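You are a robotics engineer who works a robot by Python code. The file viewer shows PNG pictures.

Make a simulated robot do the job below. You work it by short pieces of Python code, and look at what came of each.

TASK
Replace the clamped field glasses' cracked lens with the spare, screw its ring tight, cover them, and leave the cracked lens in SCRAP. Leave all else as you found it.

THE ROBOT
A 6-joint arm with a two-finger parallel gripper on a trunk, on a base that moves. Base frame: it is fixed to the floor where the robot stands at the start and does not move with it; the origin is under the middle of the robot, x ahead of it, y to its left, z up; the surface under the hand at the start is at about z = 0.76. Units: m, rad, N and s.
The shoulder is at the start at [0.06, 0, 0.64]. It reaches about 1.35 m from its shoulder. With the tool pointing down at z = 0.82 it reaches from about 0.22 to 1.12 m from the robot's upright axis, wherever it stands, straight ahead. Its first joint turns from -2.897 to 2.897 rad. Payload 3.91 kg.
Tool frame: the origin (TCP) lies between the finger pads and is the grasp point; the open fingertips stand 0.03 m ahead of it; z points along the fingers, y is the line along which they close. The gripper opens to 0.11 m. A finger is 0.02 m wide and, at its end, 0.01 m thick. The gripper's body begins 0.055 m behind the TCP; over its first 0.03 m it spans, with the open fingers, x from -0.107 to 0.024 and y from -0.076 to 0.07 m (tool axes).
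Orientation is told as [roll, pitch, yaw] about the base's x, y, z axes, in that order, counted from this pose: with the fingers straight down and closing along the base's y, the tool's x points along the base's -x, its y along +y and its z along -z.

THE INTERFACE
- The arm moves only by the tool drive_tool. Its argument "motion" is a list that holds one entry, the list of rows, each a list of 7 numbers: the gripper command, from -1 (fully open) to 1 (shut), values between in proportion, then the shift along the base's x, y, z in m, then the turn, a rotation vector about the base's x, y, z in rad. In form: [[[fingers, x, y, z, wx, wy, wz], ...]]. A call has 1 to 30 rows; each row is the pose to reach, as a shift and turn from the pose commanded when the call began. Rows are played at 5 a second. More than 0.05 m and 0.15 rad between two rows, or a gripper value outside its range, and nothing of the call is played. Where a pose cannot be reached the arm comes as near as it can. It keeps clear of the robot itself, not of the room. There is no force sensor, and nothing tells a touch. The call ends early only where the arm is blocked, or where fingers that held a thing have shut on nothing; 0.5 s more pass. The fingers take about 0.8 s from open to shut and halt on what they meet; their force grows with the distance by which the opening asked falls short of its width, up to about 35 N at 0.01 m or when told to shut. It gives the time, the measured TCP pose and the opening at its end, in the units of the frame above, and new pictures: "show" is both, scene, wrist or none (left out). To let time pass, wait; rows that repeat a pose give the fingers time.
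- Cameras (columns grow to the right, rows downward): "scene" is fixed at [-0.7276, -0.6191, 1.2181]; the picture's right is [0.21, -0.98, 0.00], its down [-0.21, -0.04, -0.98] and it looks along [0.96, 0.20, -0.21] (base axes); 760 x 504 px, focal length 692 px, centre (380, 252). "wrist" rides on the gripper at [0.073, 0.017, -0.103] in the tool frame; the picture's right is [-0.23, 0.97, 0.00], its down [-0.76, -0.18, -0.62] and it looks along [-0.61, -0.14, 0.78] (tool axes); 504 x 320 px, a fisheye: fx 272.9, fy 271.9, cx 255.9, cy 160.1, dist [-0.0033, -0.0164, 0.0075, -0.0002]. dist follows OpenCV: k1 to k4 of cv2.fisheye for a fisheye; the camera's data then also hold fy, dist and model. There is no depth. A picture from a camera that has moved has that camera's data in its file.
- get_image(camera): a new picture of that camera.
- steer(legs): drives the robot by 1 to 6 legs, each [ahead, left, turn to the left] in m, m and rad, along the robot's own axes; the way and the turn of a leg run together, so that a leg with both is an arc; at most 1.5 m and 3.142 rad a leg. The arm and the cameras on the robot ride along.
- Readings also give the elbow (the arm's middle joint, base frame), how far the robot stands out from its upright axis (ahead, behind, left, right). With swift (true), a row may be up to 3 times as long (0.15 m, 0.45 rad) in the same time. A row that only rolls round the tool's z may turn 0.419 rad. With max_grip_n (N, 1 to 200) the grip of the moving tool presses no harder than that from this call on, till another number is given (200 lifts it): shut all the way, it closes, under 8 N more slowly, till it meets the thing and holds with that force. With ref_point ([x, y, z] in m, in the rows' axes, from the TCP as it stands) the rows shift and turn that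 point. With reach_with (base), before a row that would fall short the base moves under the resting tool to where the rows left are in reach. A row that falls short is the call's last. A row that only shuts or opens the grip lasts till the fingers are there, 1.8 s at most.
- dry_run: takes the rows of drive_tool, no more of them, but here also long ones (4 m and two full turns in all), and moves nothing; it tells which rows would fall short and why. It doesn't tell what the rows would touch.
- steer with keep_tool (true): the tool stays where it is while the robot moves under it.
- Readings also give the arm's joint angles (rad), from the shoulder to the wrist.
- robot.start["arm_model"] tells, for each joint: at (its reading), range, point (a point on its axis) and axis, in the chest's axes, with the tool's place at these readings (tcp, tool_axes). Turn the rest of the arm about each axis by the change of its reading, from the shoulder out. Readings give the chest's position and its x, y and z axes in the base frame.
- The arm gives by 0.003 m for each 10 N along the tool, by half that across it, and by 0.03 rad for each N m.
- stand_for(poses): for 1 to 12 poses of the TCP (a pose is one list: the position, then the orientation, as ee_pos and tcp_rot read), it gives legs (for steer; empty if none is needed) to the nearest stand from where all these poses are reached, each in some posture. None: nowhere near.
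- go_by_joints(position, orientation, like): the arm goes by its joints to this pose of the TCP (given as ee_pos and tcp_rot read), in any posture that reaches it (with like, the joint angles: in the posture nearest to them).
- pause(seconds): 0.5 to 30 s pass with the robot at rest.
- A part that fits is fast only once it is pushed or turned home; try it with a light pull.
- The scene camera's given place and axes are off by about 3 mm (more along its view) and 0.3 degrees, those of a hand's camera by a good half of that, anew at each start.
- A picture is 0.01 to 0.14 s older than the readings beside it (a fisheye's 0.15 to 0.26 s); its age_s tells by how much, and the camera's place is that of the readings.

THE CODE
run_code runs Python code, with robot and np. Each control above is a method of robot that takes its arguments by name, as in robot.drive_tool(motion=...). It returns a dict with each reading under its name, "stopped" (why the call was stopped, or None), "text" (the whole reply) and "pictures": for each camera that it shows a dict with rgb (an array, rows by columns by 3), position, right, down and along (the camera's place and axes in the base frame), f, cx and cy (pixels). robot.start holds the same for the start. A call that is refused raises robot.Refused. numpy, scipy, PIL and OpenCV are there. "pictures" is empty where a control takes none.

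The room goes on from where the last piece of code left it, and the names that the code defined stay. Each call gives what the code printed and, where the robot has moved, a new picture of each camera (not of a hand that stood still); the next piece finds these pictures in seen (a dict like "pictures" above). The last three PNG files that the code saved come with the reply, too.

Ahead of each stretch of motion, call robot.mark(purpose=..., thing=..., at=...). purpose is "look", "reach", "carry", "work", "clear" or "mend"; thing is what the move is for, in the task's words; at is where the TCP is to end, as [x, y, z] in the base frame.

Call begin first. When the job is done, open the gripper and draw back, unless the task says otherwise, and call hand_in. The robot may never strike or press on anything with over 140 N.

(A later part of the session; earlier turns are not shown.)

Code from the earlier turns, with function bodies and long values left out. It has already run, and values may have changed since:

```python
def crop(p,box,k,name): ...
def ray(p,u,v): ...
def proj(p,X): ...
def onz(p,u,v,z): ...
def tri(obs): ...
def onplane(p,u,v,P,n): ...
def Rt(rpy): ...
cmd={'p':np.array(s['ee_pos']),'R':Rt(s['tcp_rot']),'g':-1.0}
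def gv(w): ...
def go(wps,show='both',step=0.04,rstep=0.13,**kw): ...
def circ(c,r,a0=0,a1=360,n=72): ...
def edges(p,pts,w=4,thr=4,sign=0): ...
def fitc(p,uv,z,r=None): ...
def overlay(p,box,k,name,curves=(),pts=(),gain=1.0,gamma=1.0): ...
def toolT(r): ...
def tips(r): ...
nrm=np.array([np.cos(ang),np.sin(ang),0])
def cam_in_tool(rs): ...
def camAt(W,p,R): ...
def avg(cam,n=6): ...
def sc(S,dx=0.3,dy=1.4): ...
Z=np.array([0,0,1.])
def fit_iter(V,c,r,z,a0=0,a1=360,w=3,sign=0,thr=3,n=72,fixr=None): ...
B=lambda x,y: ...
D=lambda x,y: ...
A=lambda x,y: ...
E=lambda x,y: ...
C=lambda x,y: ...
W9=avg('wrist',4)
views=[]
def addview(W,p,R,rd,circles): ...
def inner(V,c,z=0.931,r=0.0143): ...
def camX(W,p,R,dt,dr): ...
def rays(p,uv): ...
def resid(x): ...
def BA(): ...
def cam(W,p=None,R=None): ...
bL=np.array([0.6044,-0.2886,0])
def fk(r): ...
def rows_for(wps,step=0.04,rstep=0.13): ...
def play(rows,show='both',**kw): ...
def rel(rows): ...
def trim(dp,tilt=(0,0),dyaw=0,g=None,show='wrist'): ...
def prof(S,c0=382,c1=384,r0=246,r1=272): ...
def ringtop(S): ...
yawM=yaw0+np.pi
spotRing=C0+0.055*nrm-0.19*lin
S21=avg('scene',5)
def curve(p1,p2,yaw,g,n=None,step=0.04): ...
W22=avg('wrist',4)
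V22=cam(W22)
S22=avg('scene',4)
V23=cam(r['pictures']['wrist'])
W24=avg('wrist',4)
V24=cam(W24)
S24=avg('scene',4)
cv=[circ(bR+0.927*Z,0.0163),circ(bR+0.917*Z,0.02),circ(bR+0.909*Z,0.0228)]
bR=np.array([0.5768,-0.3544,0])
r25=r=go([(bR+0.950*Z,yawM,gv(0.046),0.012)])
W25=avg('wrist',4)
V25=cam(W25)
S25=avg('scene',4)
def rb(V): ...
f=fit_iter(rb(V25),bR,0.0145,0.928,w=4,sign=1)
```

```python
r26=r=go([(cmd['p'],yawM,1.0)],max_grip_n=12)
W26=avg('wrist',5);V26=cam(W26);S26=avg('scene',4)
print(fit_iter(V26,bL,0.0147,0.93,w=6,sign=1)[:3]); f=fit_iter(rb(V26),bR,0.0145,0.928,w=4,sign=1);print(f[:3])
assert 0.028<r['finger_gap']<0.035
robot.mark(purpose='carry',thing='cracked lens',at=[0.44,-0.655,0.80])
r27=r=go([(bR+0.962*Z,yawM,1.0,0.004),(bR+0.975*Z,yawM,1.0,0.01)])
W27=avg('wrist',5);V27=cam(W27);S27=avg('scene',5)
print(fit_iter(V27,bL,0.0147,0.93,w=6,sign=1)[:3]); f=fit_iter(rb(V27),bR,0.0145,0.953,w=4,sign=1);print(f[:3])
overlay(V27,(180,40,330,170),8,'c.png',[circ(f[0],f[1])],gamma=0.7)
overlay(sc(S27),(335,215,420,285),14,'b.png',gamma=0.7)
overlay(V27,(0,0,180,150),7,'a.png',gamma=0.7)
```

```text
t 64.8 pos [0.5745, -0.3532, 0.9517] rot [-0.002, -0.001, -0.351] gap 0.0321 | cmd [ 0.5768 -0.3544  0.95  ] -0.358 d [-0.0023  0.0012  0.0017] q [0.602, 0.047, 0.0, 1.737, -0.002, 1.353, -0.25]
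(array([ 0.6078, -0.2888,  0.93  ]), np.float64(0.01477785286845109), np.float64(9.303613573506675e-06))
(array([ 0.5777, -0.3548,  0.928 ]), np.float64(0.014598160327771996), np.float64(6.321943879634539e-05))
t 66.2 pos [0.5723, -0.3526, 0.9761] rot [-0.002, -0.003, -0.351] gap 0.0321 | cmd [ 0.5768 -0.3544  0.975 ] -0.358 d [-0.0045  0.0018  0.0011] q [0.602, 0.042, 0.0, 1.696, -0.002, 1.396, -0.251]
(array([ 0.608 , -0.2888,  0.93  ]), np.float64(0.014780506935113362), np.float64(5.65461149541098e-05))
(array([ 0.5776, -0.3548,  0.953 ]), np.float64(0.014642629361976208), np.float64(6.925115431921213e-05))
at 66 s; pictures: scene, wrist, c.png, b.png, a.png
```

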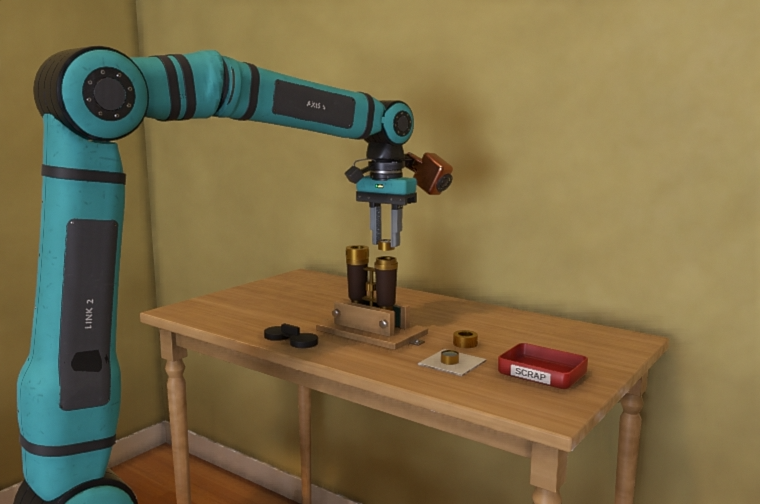

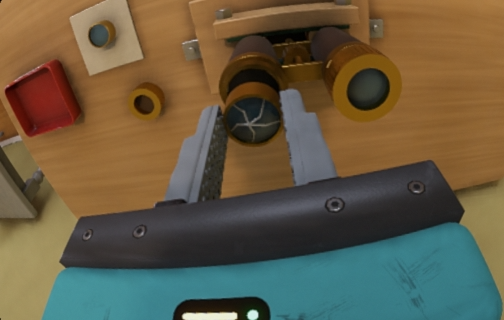

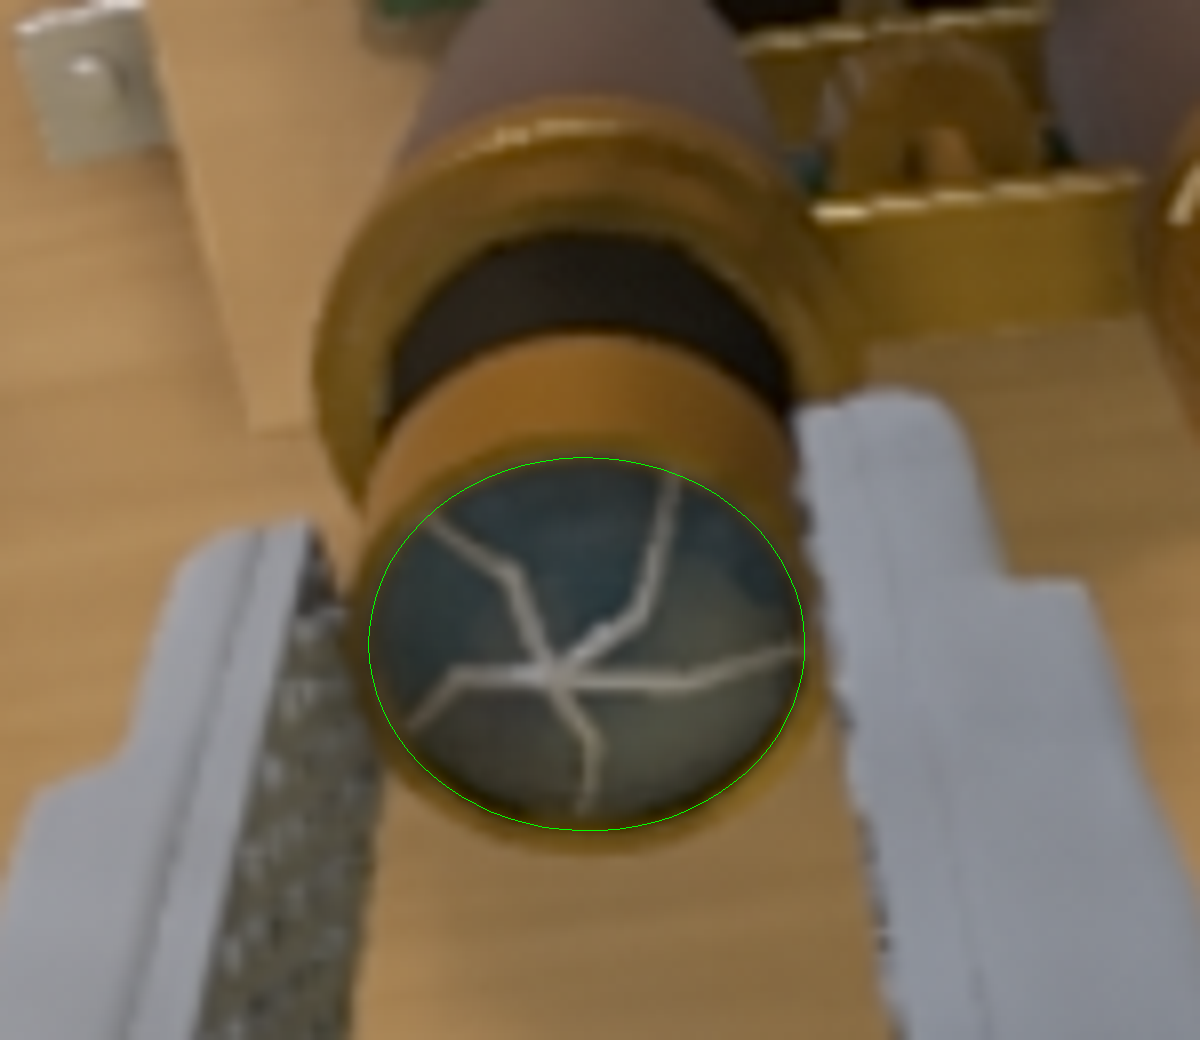

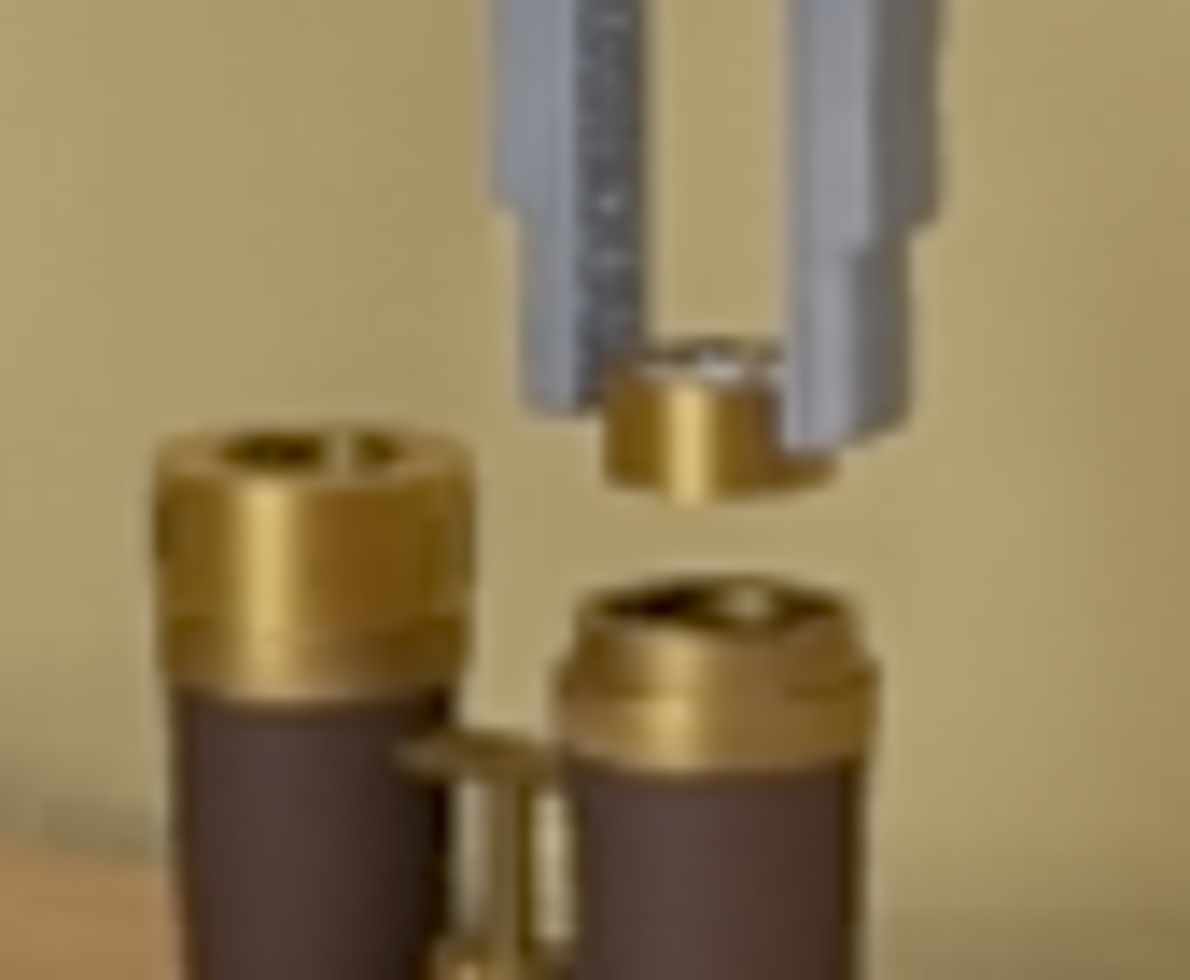

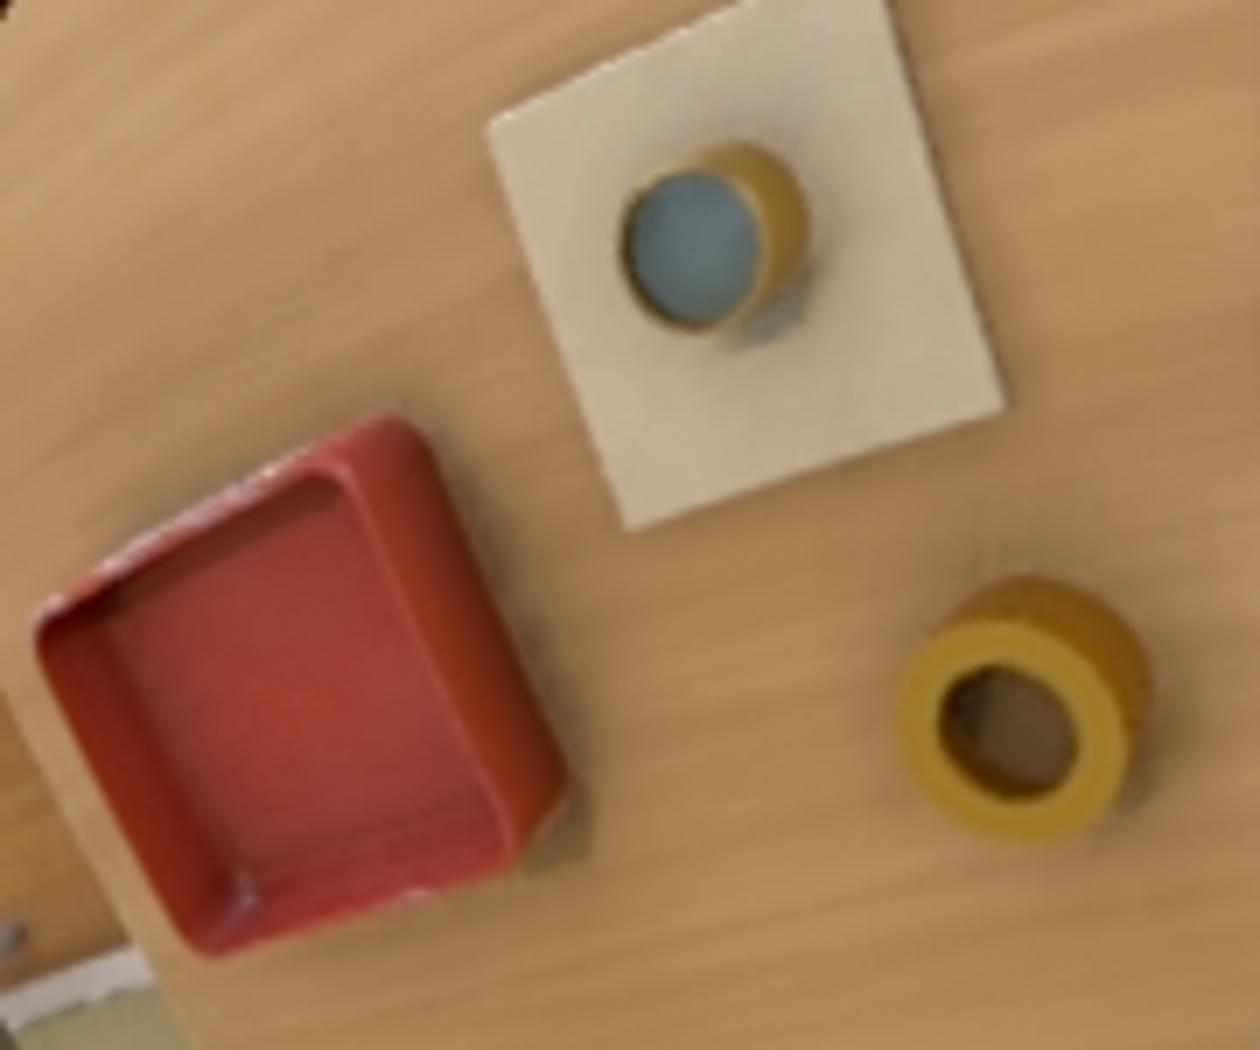

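```python
Sc=sc(S27,-0.9,1.4)
B=lambda x,y:(Sc,400+x/6,320+y/6);F=lambda x,y:(V27,x/7,y/7)
cs=[tri([B(597,226),F(340,465)]),tri([B(995,320),F(40,630)]),tri([B(1122,222),F(207,953)]),tri([B(735,141),F(508,858)])]
for c in cs: print(c)
tray=np.mean([c[0] for c in cs],0);print(tray);tray[2]=0
print('spare',tri([B(300,198),F(692,245)]),tri([F(692,245),(cam(W9,views[1]['p'],views[1]['R']),402.5,67.5)]))
assert abs(tray[0]-0.44)<0.03 and abs(tray[1]+0.655)<0.03
robot.mark(purpose='carry',thing='cracked lens',at=list(tray+0.80*Z))
r28=r=go(curve(tray+0.99*Z,tray+0.835*Z,yawM,1.0)+[(tray+0.808*Z,yawM,1.0,0.014)])
W28=avg('wrist',3);V28=cam(W28);S28=avg('scene',3)
overlay(S28,(480,310,610,400),9,'b.png',gamma=0.7)
overlay(V28,(0,0,504,320),3,'a.png',gamma=0.7)
```

```text
(array([ 0.4218, -0.5861,  0.7862]), [np.float64(0.0006), np.float64(0.0006)])
(array([ 0.3727, -0.6949,  0.7861]), [np.float64(0.0006), np.float64(0.0006)])
(array([ 0.457 , -0.7342,  0.7856]), [np.float64(0.001), np.float64(0.001)])
(array([ 0.5046, -0.625 ,  0.7867]), [np.float64(0.0006), np.float64(0.0006)])
[ 0.439  -0.66    0.7861]
spare (array([ 0.4506, -0.4974,  0.7773]), [np.float64(0.0005), np.float64(0.0005)]) (array([ 0.4493, -0.4998,  0.7733]), [np.float64(0.0006), np.float64(0.0006)])
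t 69.4 pos [0.4352, -0.6582, 0.8097] rot [-0.002, -0.001, -0.351] gap 0.0321 | cmd [ 0.439 -0.66   0.808] -0.358 d [-0.0038  0.0018  0.0017] q [1.054, 0.321, 0.0, 1.649, 0.0, 1.164, -0.702]
at 69 s; pictures: scene, wrist, b.png, a.png
```

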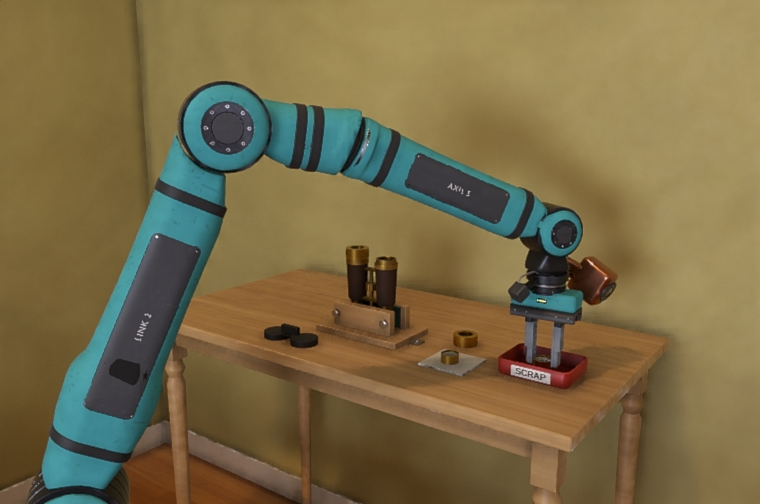

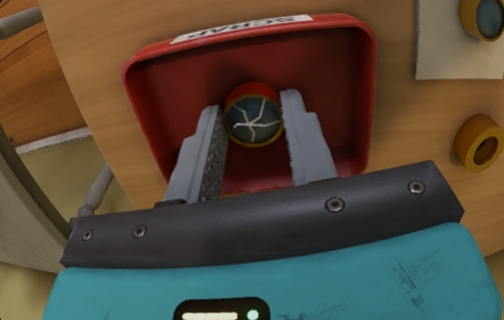

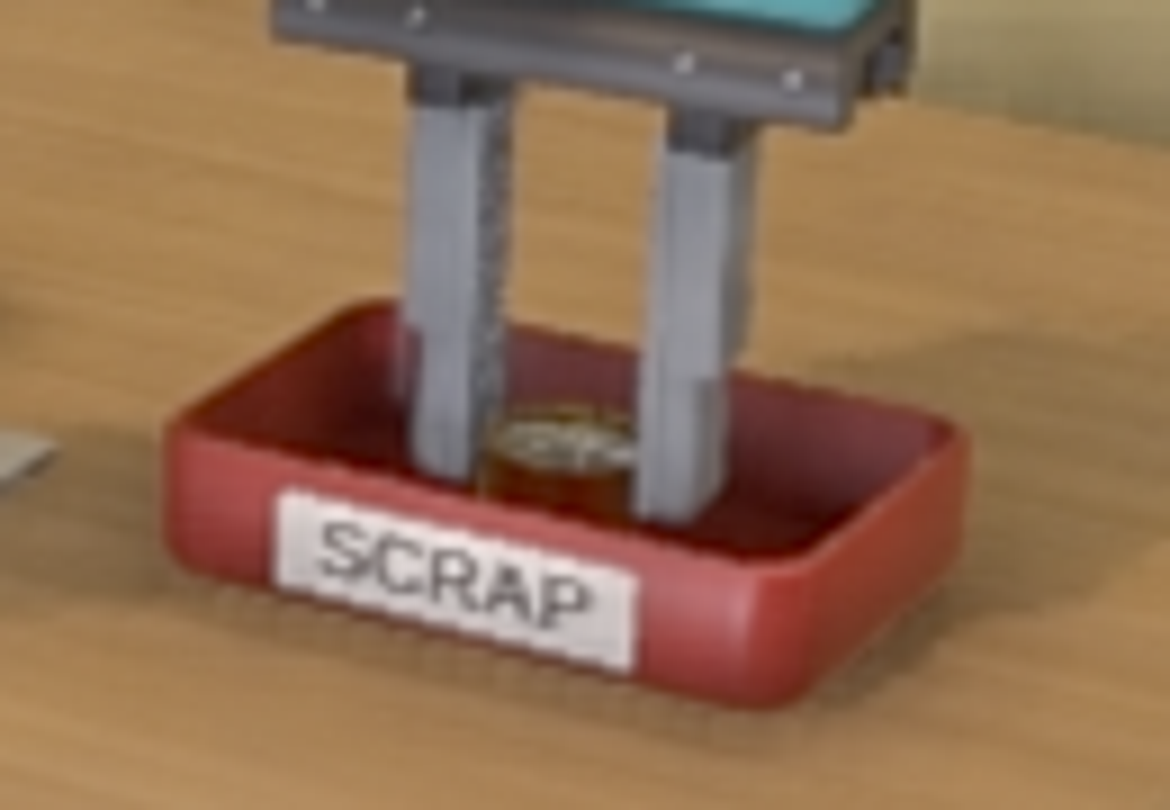

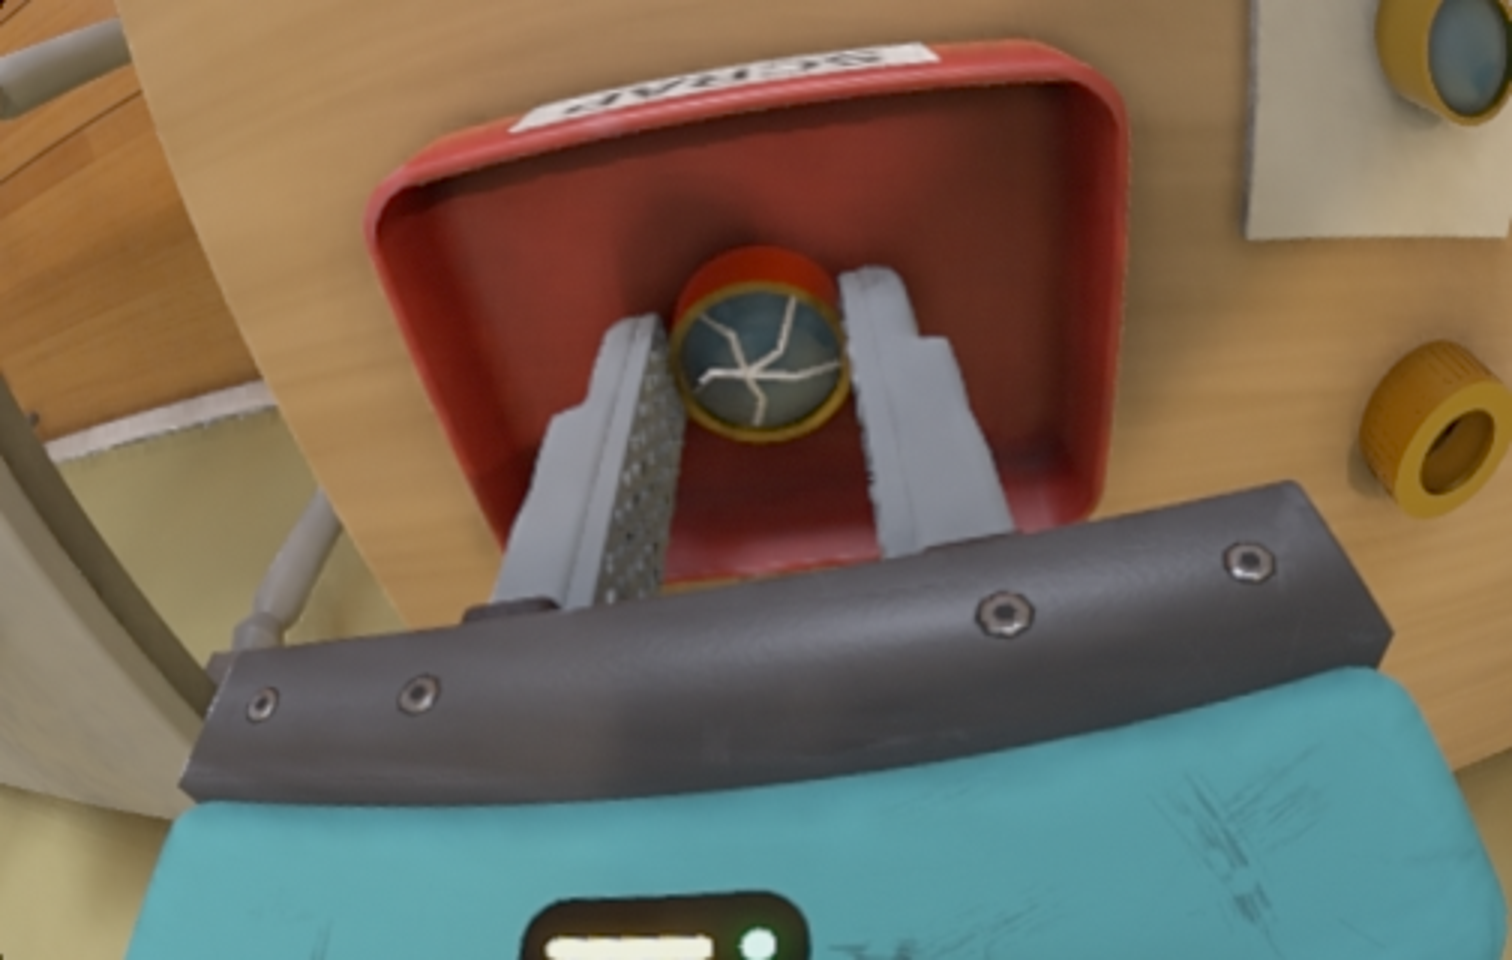

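```python
r=go([(tray+0.8003*Z,yawM,1.0,0.004)],show='wrist')
V=cam(r['pictures']['wrist']);print(fit_iter(rb(V),tray,0.0145,0.8003-0.022,w=4,sign=1)[:3])
robot.mark(purpose='clear',thing='cracked lens',at=list(tray+0.835*Z))
r=go([(cmd['p'],yawM,gv(0.046)),(tray+0.835*Z,yawM,gv(0.048),0.02)],show='wrist')
V=cam(r['pictures']['wrist']);print(fit_iter(rb(V),tray,0.0145,0.8003-0.022,w=4,sign=1)[:3])
overlay(V,(100,0,420,220),3,'c.png',gamma=0.7)
sp=np.array([0.4506,-0.4976,0])
robot.mark(purpose='reach',thing='spare lens',at=list(sp+0.7995*Z))
r29=r=go(curve((tray+sp)/2+0.885*Z,sp+0.83*Z,yawM,gv(0.048)))
W29=avg('wrist',4);V29=cam(W29);S29=avg('scene',3)
for z in (0.775,0.7775,0.78):
    f=fit_iter(rb(V29),sp,0.0145,z,w=5,sign=1);print(f[:3])
overlay(V29,(190,30,320,150),9,'a.png',[circ(f[0],f[1])],gamma=0.8)
overlay(S29,(410,295,510,380),12,'b.png',gamma=0.7)
```

```text
t 70.4 pos [0.4353, -0.6581, 0.8014] rot [-0.002, -0.001, -0.351] gap 0.0321 | cmd [ 0.439  -0.66    0.8003] -0.358 d [-0.0037  0.0019  0.0011] q [1.054, 0.325, 0.0, 1.66, 0.0, 1.15, -0.702]
(array([ 0.4399, -0.6604,  0.7783]), np.float64(0.014581313727818852), np.float64(9.208791571151294e-05))
t 71.7 pos [0.4364, -0.6575, 0.8351] rot [-0.002, -0.001, -0.351] gap 0.0462 | cmd [ 0.439 -0.66   0.835] -0.358 d [-0.0026  0.0025  0.0001] q [1.052, 0.309, 0.0, 1.614, 0.0, 1.211, -0.702]
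(array([ 0.4407, -0.661 ,  0.7783]), np.float64(0.014979511507220364), np.float64(6.646910278288679e-05))
t 73.2 pos [0.4472, -0.4967, 0.8307] rot [-0.002, -0.001, -0.351] gap 0.0462 | cmd [ 0.4506 -0.4976  0.83  ] -0.358 d [-0.0034  0.0009  0.0007] q [0.908, 0.106, 0.0, 1.894, -0.002, 1.134, -0.555]
(array([ 0.4531, -0.4971,  0.775 ]), np.float64(0.014700176705744392), np.float64(6.382804774712151e-05))
(array([ 0.4521, -0.4965,  0.7775]), np.float64(0.014474447660427445), np.float64(6.359022514996256e-05))
(array([ 0.4511, -0.4958,  0.78  ]), np.float64(0.014239415118634776), np.float64(6.394846648352919e-05))
at 73 s; pictures: scene, wrist, c.png, a.png, b.png
```

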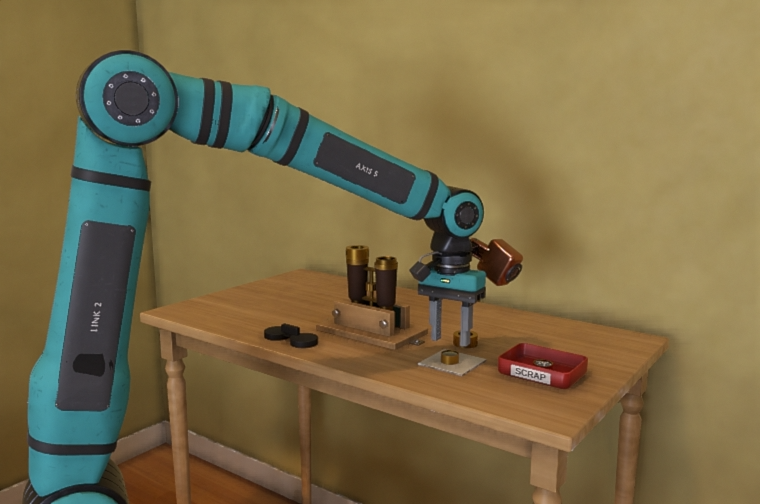

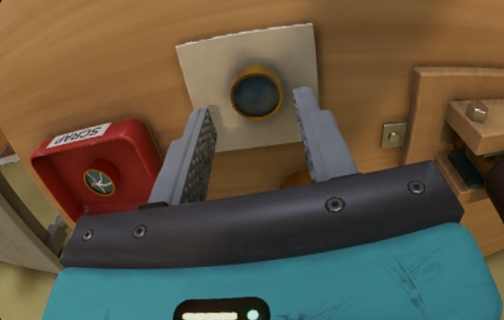

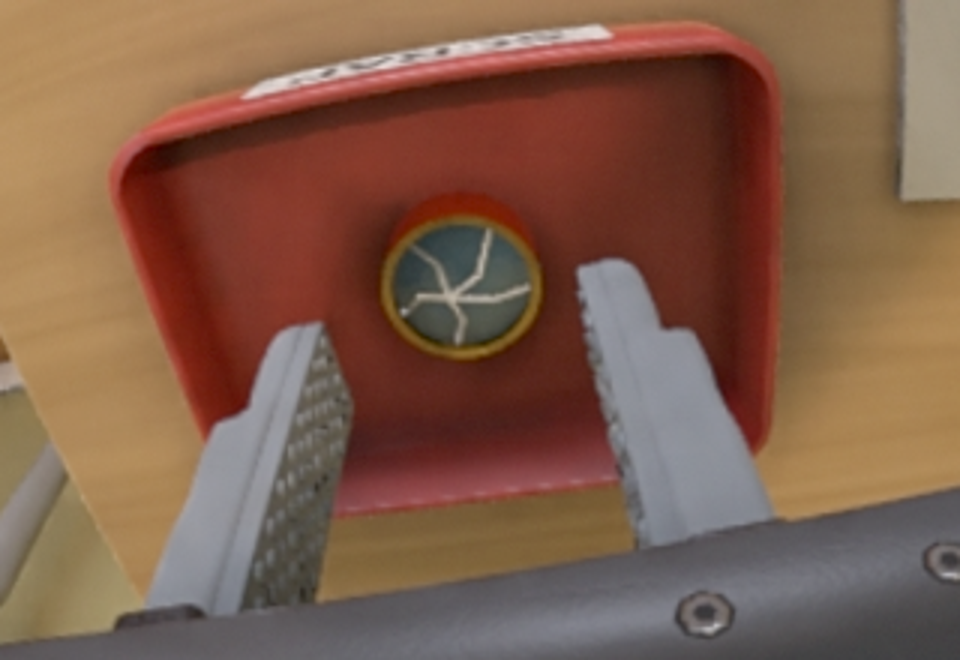

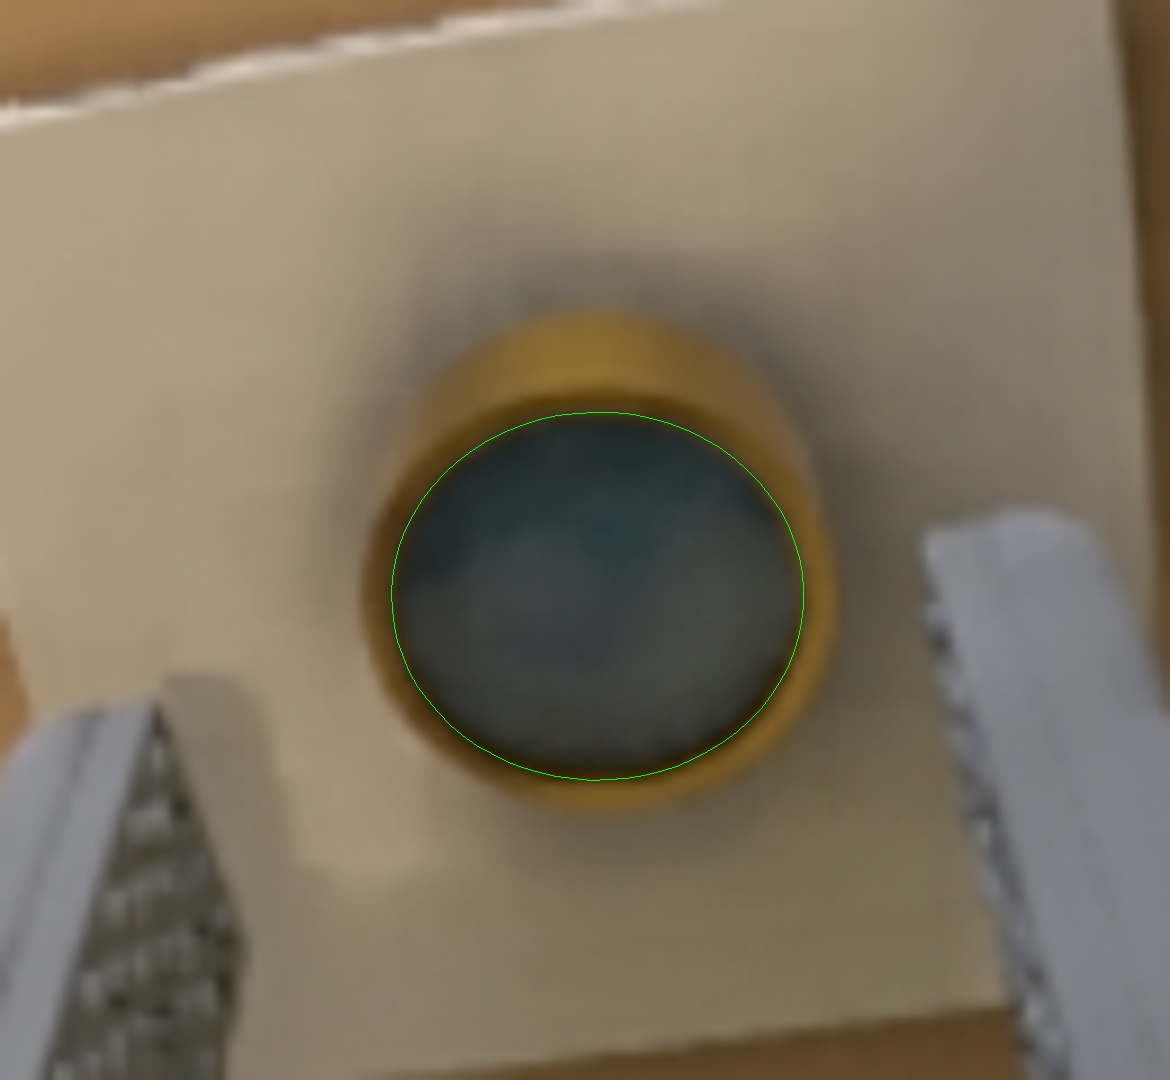

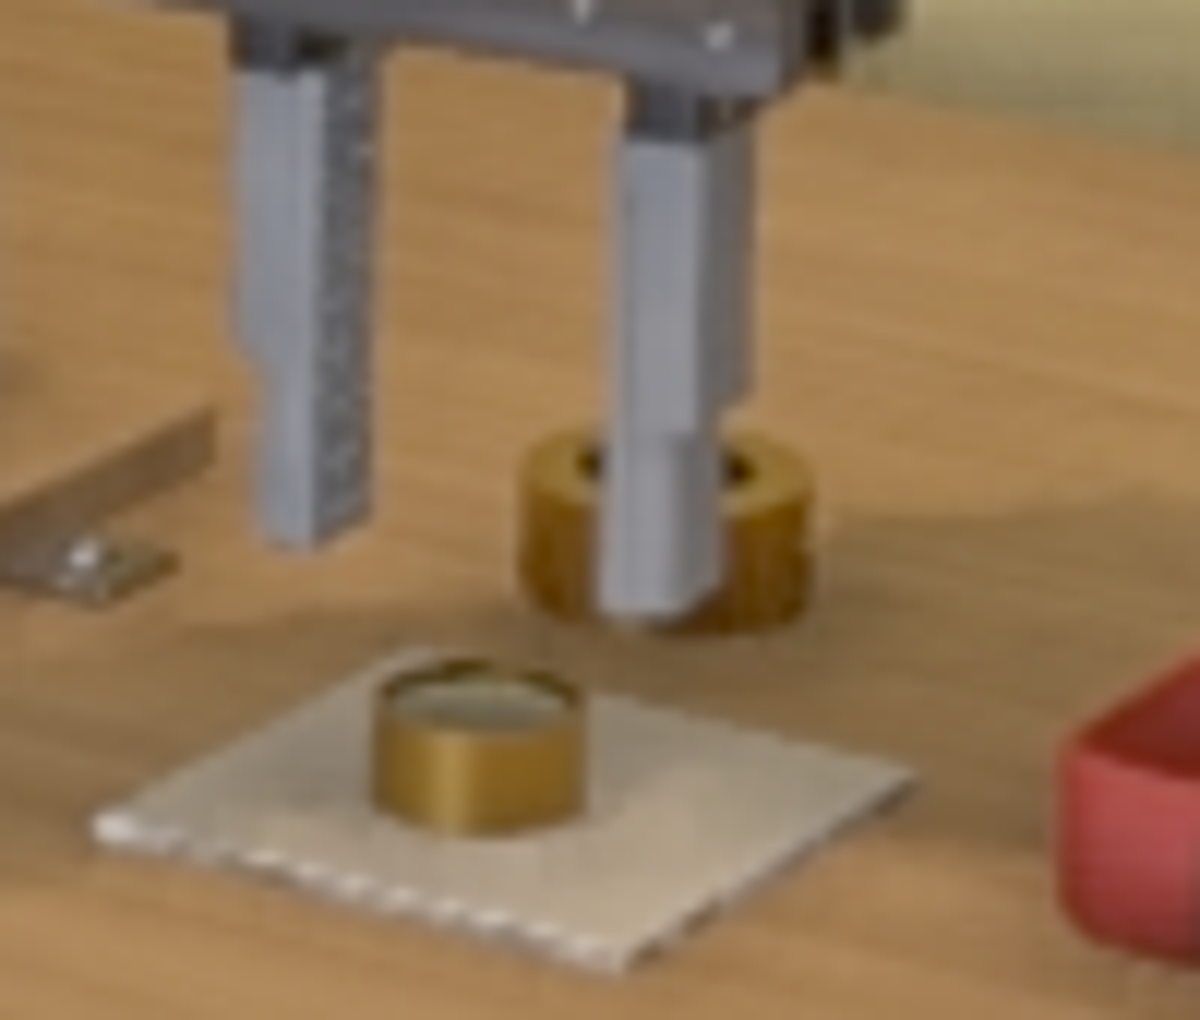

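```python
print(fit_iter(rb(V24),bR,0.0145,0.928,w=5,sign=1)[:3])
sp=np.array([0.4516,-0.4963,0])
r30=r=go([(sp+0.7997*Z,yawM,gv(0.048),0.012)])
W30=avg('wrist',4);V30=cam(W30);S30=avg('scene',4)
f=fit_iter(rb(V30),sp,0.0145,0.7997-0.022,w=5,sign=1);print(f[:3])
overlay(V30,(180,50,330,170),8,'c.png',[circ(f[0],f[1])],gamma=0.7)
overlay(S30,(410,305,495,380),14,'b.png',gamma=0.7)
```

```text
(array([ 0.5769, -0.3541,  0.928 ]), np.float64(0.01440371345502833), np.float64(5.708317851803833e-05))
t 74.2 pos [0.4487, -0.4945, 0.8009] rot [-0.001, 0.001, -0.351] gap 0.0462 | cmd [ 0.4516 -0.4963  0.7997] -0.358 d [-0.0029  0.0018  0.0012] q [0.906, 0.126, 0.0, 1.93, -0.002, 1.082, -0.555]
(array([ 0.4519, -0.497 ,  0.7777]), np.float64(0.01452326286898007), np.float64(5.1642468359393116e-05))
at 74 s; pictures: scene, wrist, c.png, b.png
```

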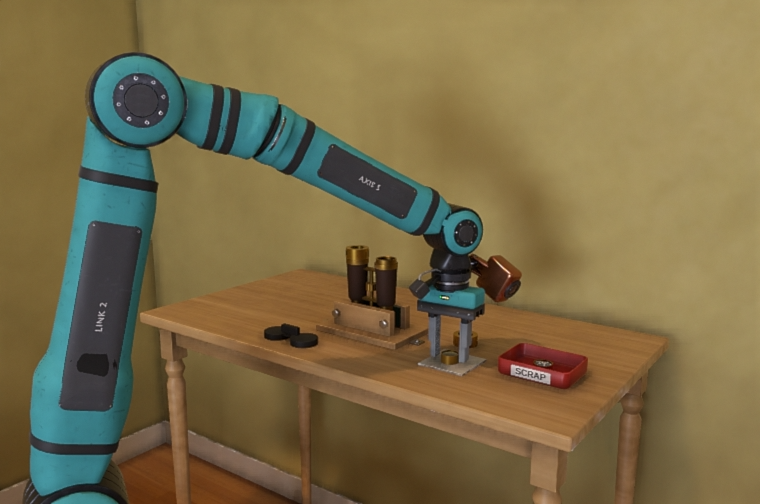

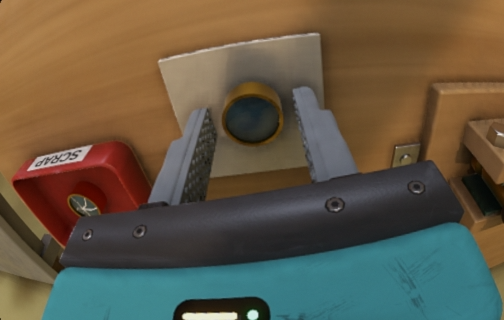

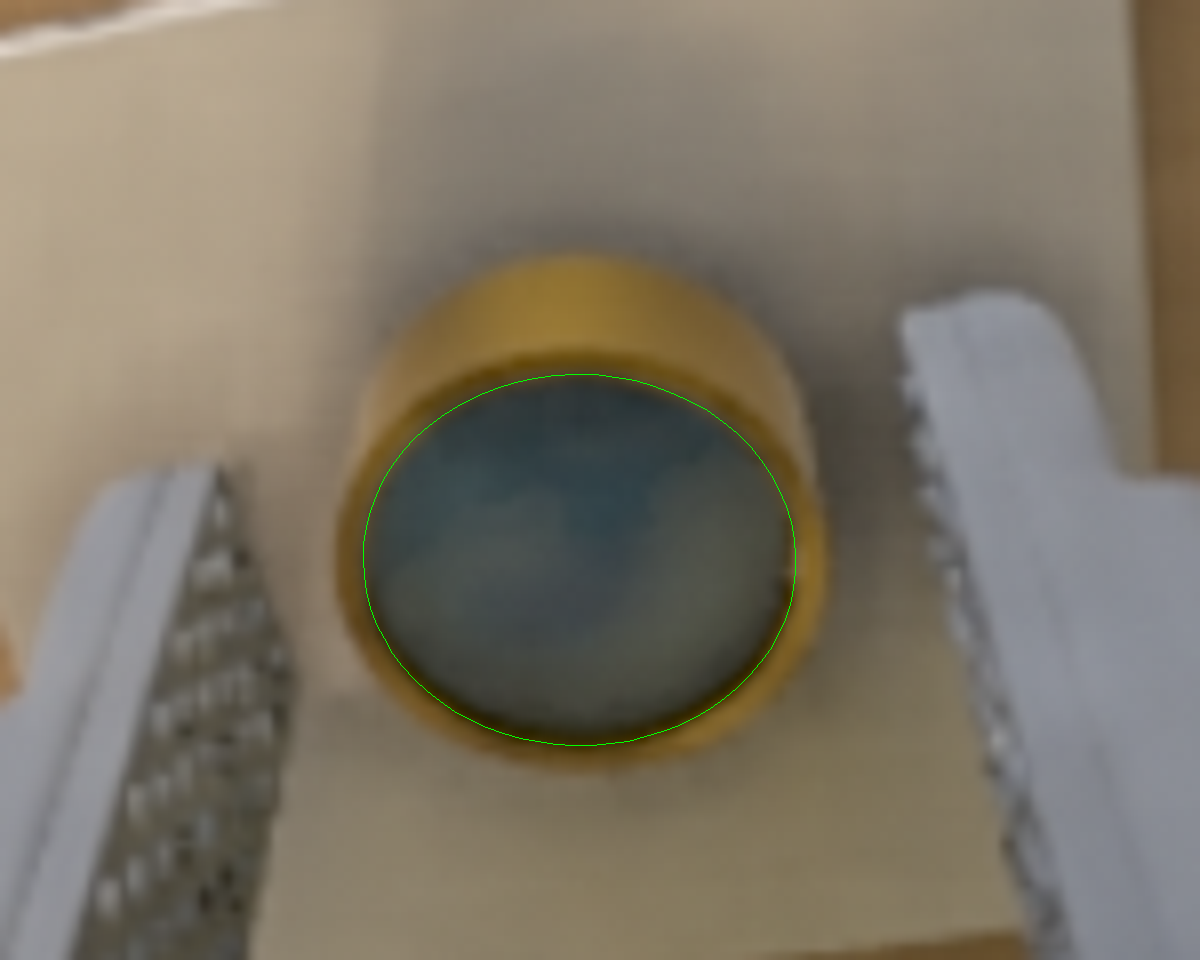

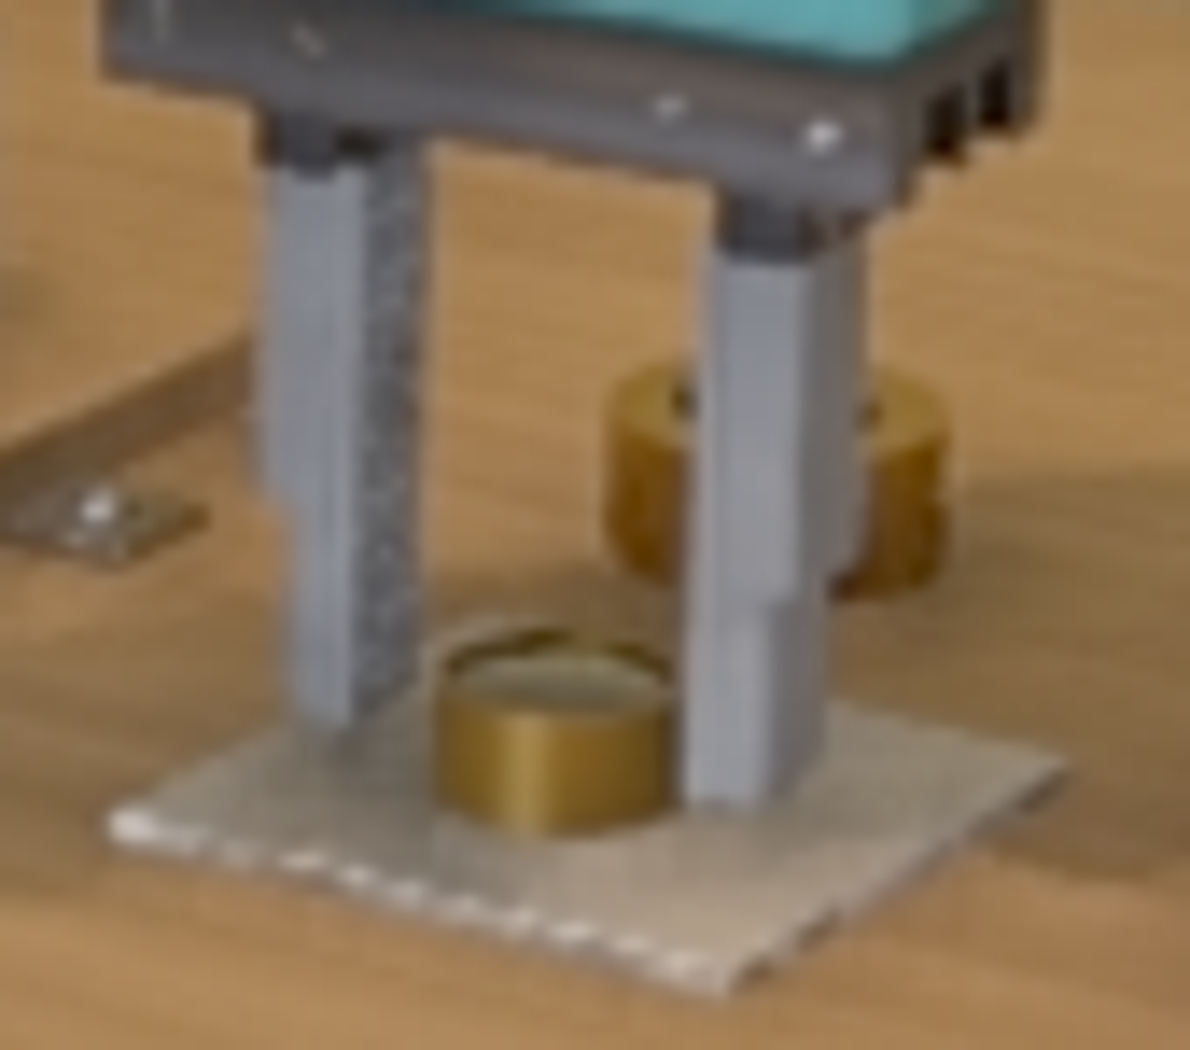

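```python
r=go([(sp+0.8015*Z,yawM,gv(0.04)),(sp+0.8015*Z,yawM,1.0)],show='wrist',max_grip_n=12)
V=cam(r['pictures']['wrist']);f=fit_iter(rb(V),sp,0.0145,0.8015-0.022,w=5,sign=1);print(f[0]-cmd['p'],f[1])
assert 0.028<r['finger_gap']<0.035
robot.mark(purpose='carry',thing='spare lens',at=list(bR+0.950*Z))
rows=rows_for([(sp+0.82*Z,yawM,1.0,0.02)]);p_=cmd['p'];cmd['p']=sp+0.82*Z
w=curve(sp+1.03*Z,bR+0.99*Z,yawM,1.0);cmd['p']=p_
r31=r=go([(sp+0.82*Z,yawM,1.0,0.02)]+w+[(bR+0.975*Z,yawM,1.0,0.008)])
W31=avg('wrist',5);V31=cam(W31);S31=avg('scene',5)
print(fit_iter(V31,bL,0.0147,0.93,w=6,sign=1)[:3]); f=fit_iter(rb(V31),bR,0.0145,0.953,w=4,sign=1);print(f[:3])
overlay(V31,(180,40,330,170),8,'c.png',[circ(f[0],f[1])],gamma=0.7)
overlay(sc(S31),(335,215,420,285),14,'b.png',gamma=0.7)
```

```text
t 75.6 pos [0.449, -0.4961, 0.8021] rot [0.0, 0.003, -0.349] gap 0.0325 | cmd [ 0.4516 -0.4963  0.8015] -0.358 d [-0.0026  0.0002  0.0006] q [0.906, 0.126, 0.0, 1.927, -0.002, 1.091, -0.553]
[ 0.0001  0.0001 -0.022 ] 0.014444973468896604
t 78.3 pos [0.576, -0.3538, 0.9756] rot [0.0, 0.003, -0.349] gap 0.0325 | cmd [ 0.5768 -0.3544  0.975 ] -0.358 d [-0.0008  0.0006  0.0006] q [0.602, 0.049, 0.0, 1.689, -0.002, 1.403, -0.251]
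(array([ 0.6055, -0.2875,  0.93  ]), np.float64(0.014654111048933615), np.float64(6.308823531781839e-05))
(array([ 0.577 , -0.3545,  0.953 ]), np.float64(0.014540797844710256), np.float64(6.105571009674179e-05))
at 78 s; pictures: scene, wrist, c.png, b.png
```

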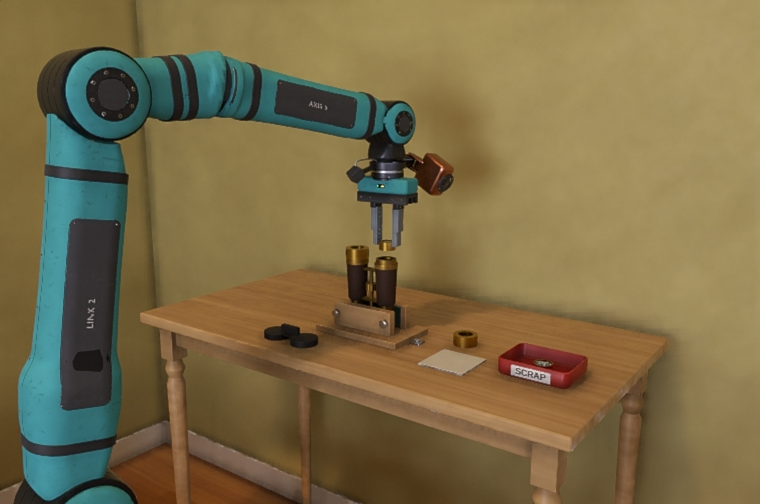

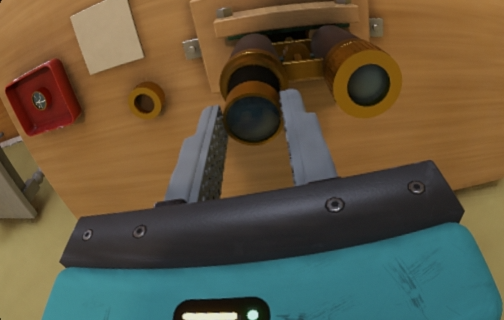

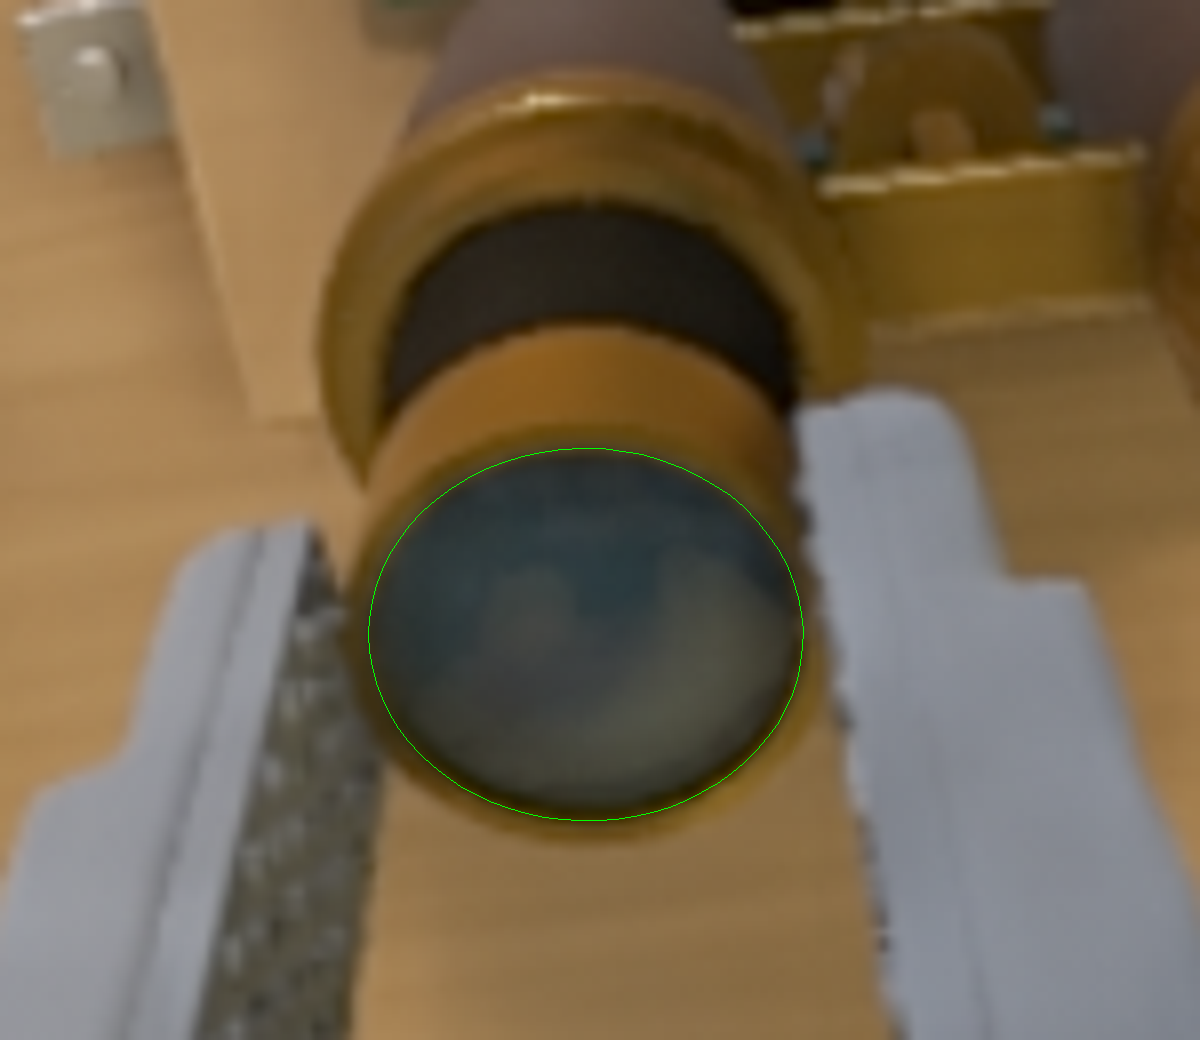

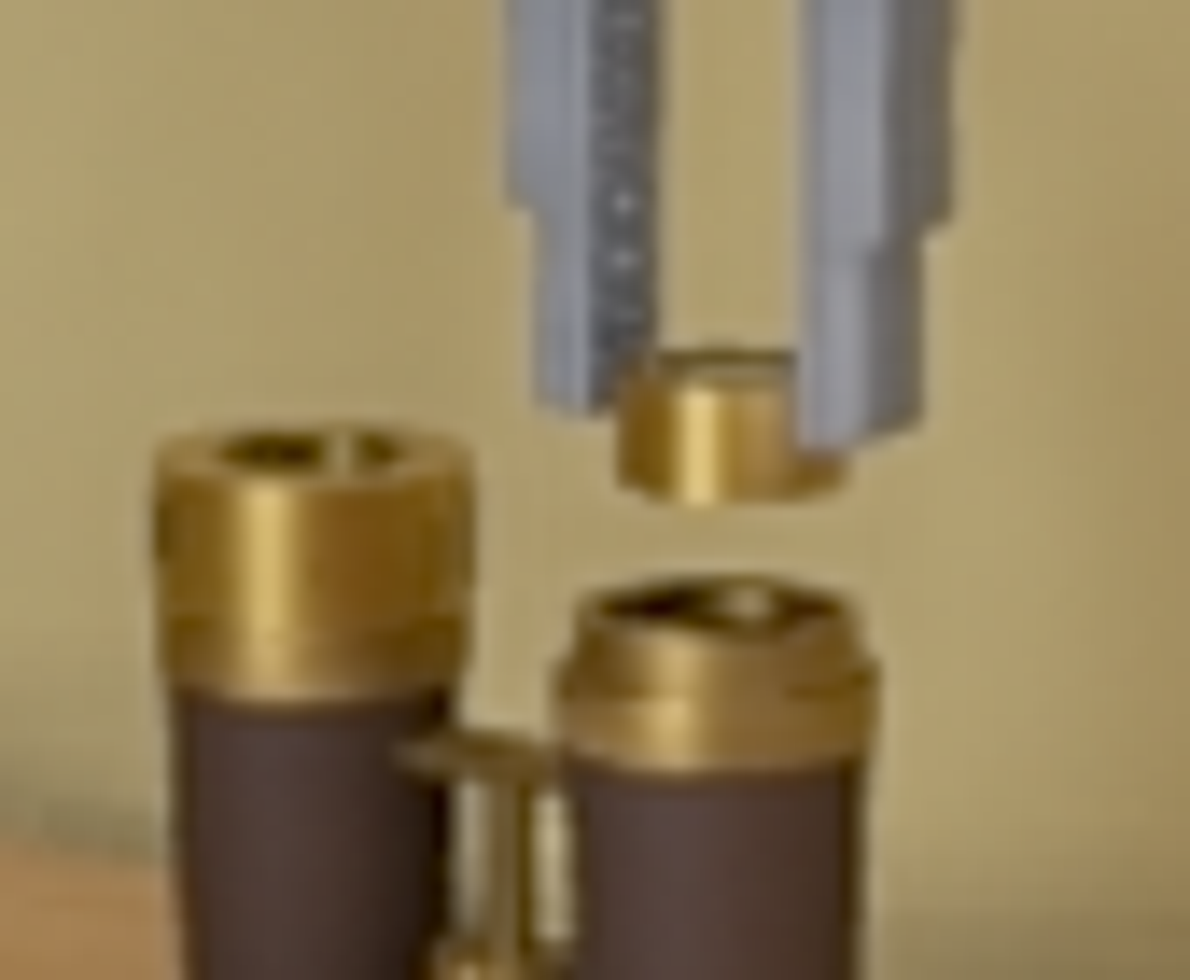

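```python
def lensoff(V):
    a=fit_iter(V,bL+[0.002,0,0],0.0147,0.93,w=6,sign=1); f=fit_iter(rb(V),cmd['p'],0.0145,cmd['p'][2]-0.0222,w=4,sign=1)
    print('L',a[:2],'lens',f[:2],'need',(a[0]-f[0])[:2]-[0.0301,0.0660]); return f
pS=bR+[-0.0017,0.0012,0]
r32=r=go([(pS+0.9605*Z,yawM,1.0,0.006)])
W32=avg('wrist',5);V32=cam(W32);S32=avg('scene',5)
f=lensoff(V32)
overlay(V32,(180,40,330,170),8,'c.png',gamma=0.7)
overlay(sc(S32),(335,215,420,285),14,'b.png',gamma=0.7)
```

```text
t 79.2 pos [0.5719, -0.3523, 0.9612] rot [0.0, 0.003, -0.349] gap 0.0325 | cmd [ 0.5751 -0.3532  0.9605] -0.358 d [-0.0032  0.0009  0.0007] q [0.602, 0.045, 0.0, 1.721, 0.0, 1.375, -0.251]
L (array([ 0.6053, -0.2881,  0.93  ]), np.float64(0.014522905659192856)) lens (array([ 0.5754, -0.3533,  0.9383]), np.float64(0.014562960879875032)) need [-0.0002 -0.0008]
at 79 s; pictures: scene, wrist, c.png, b.png
```

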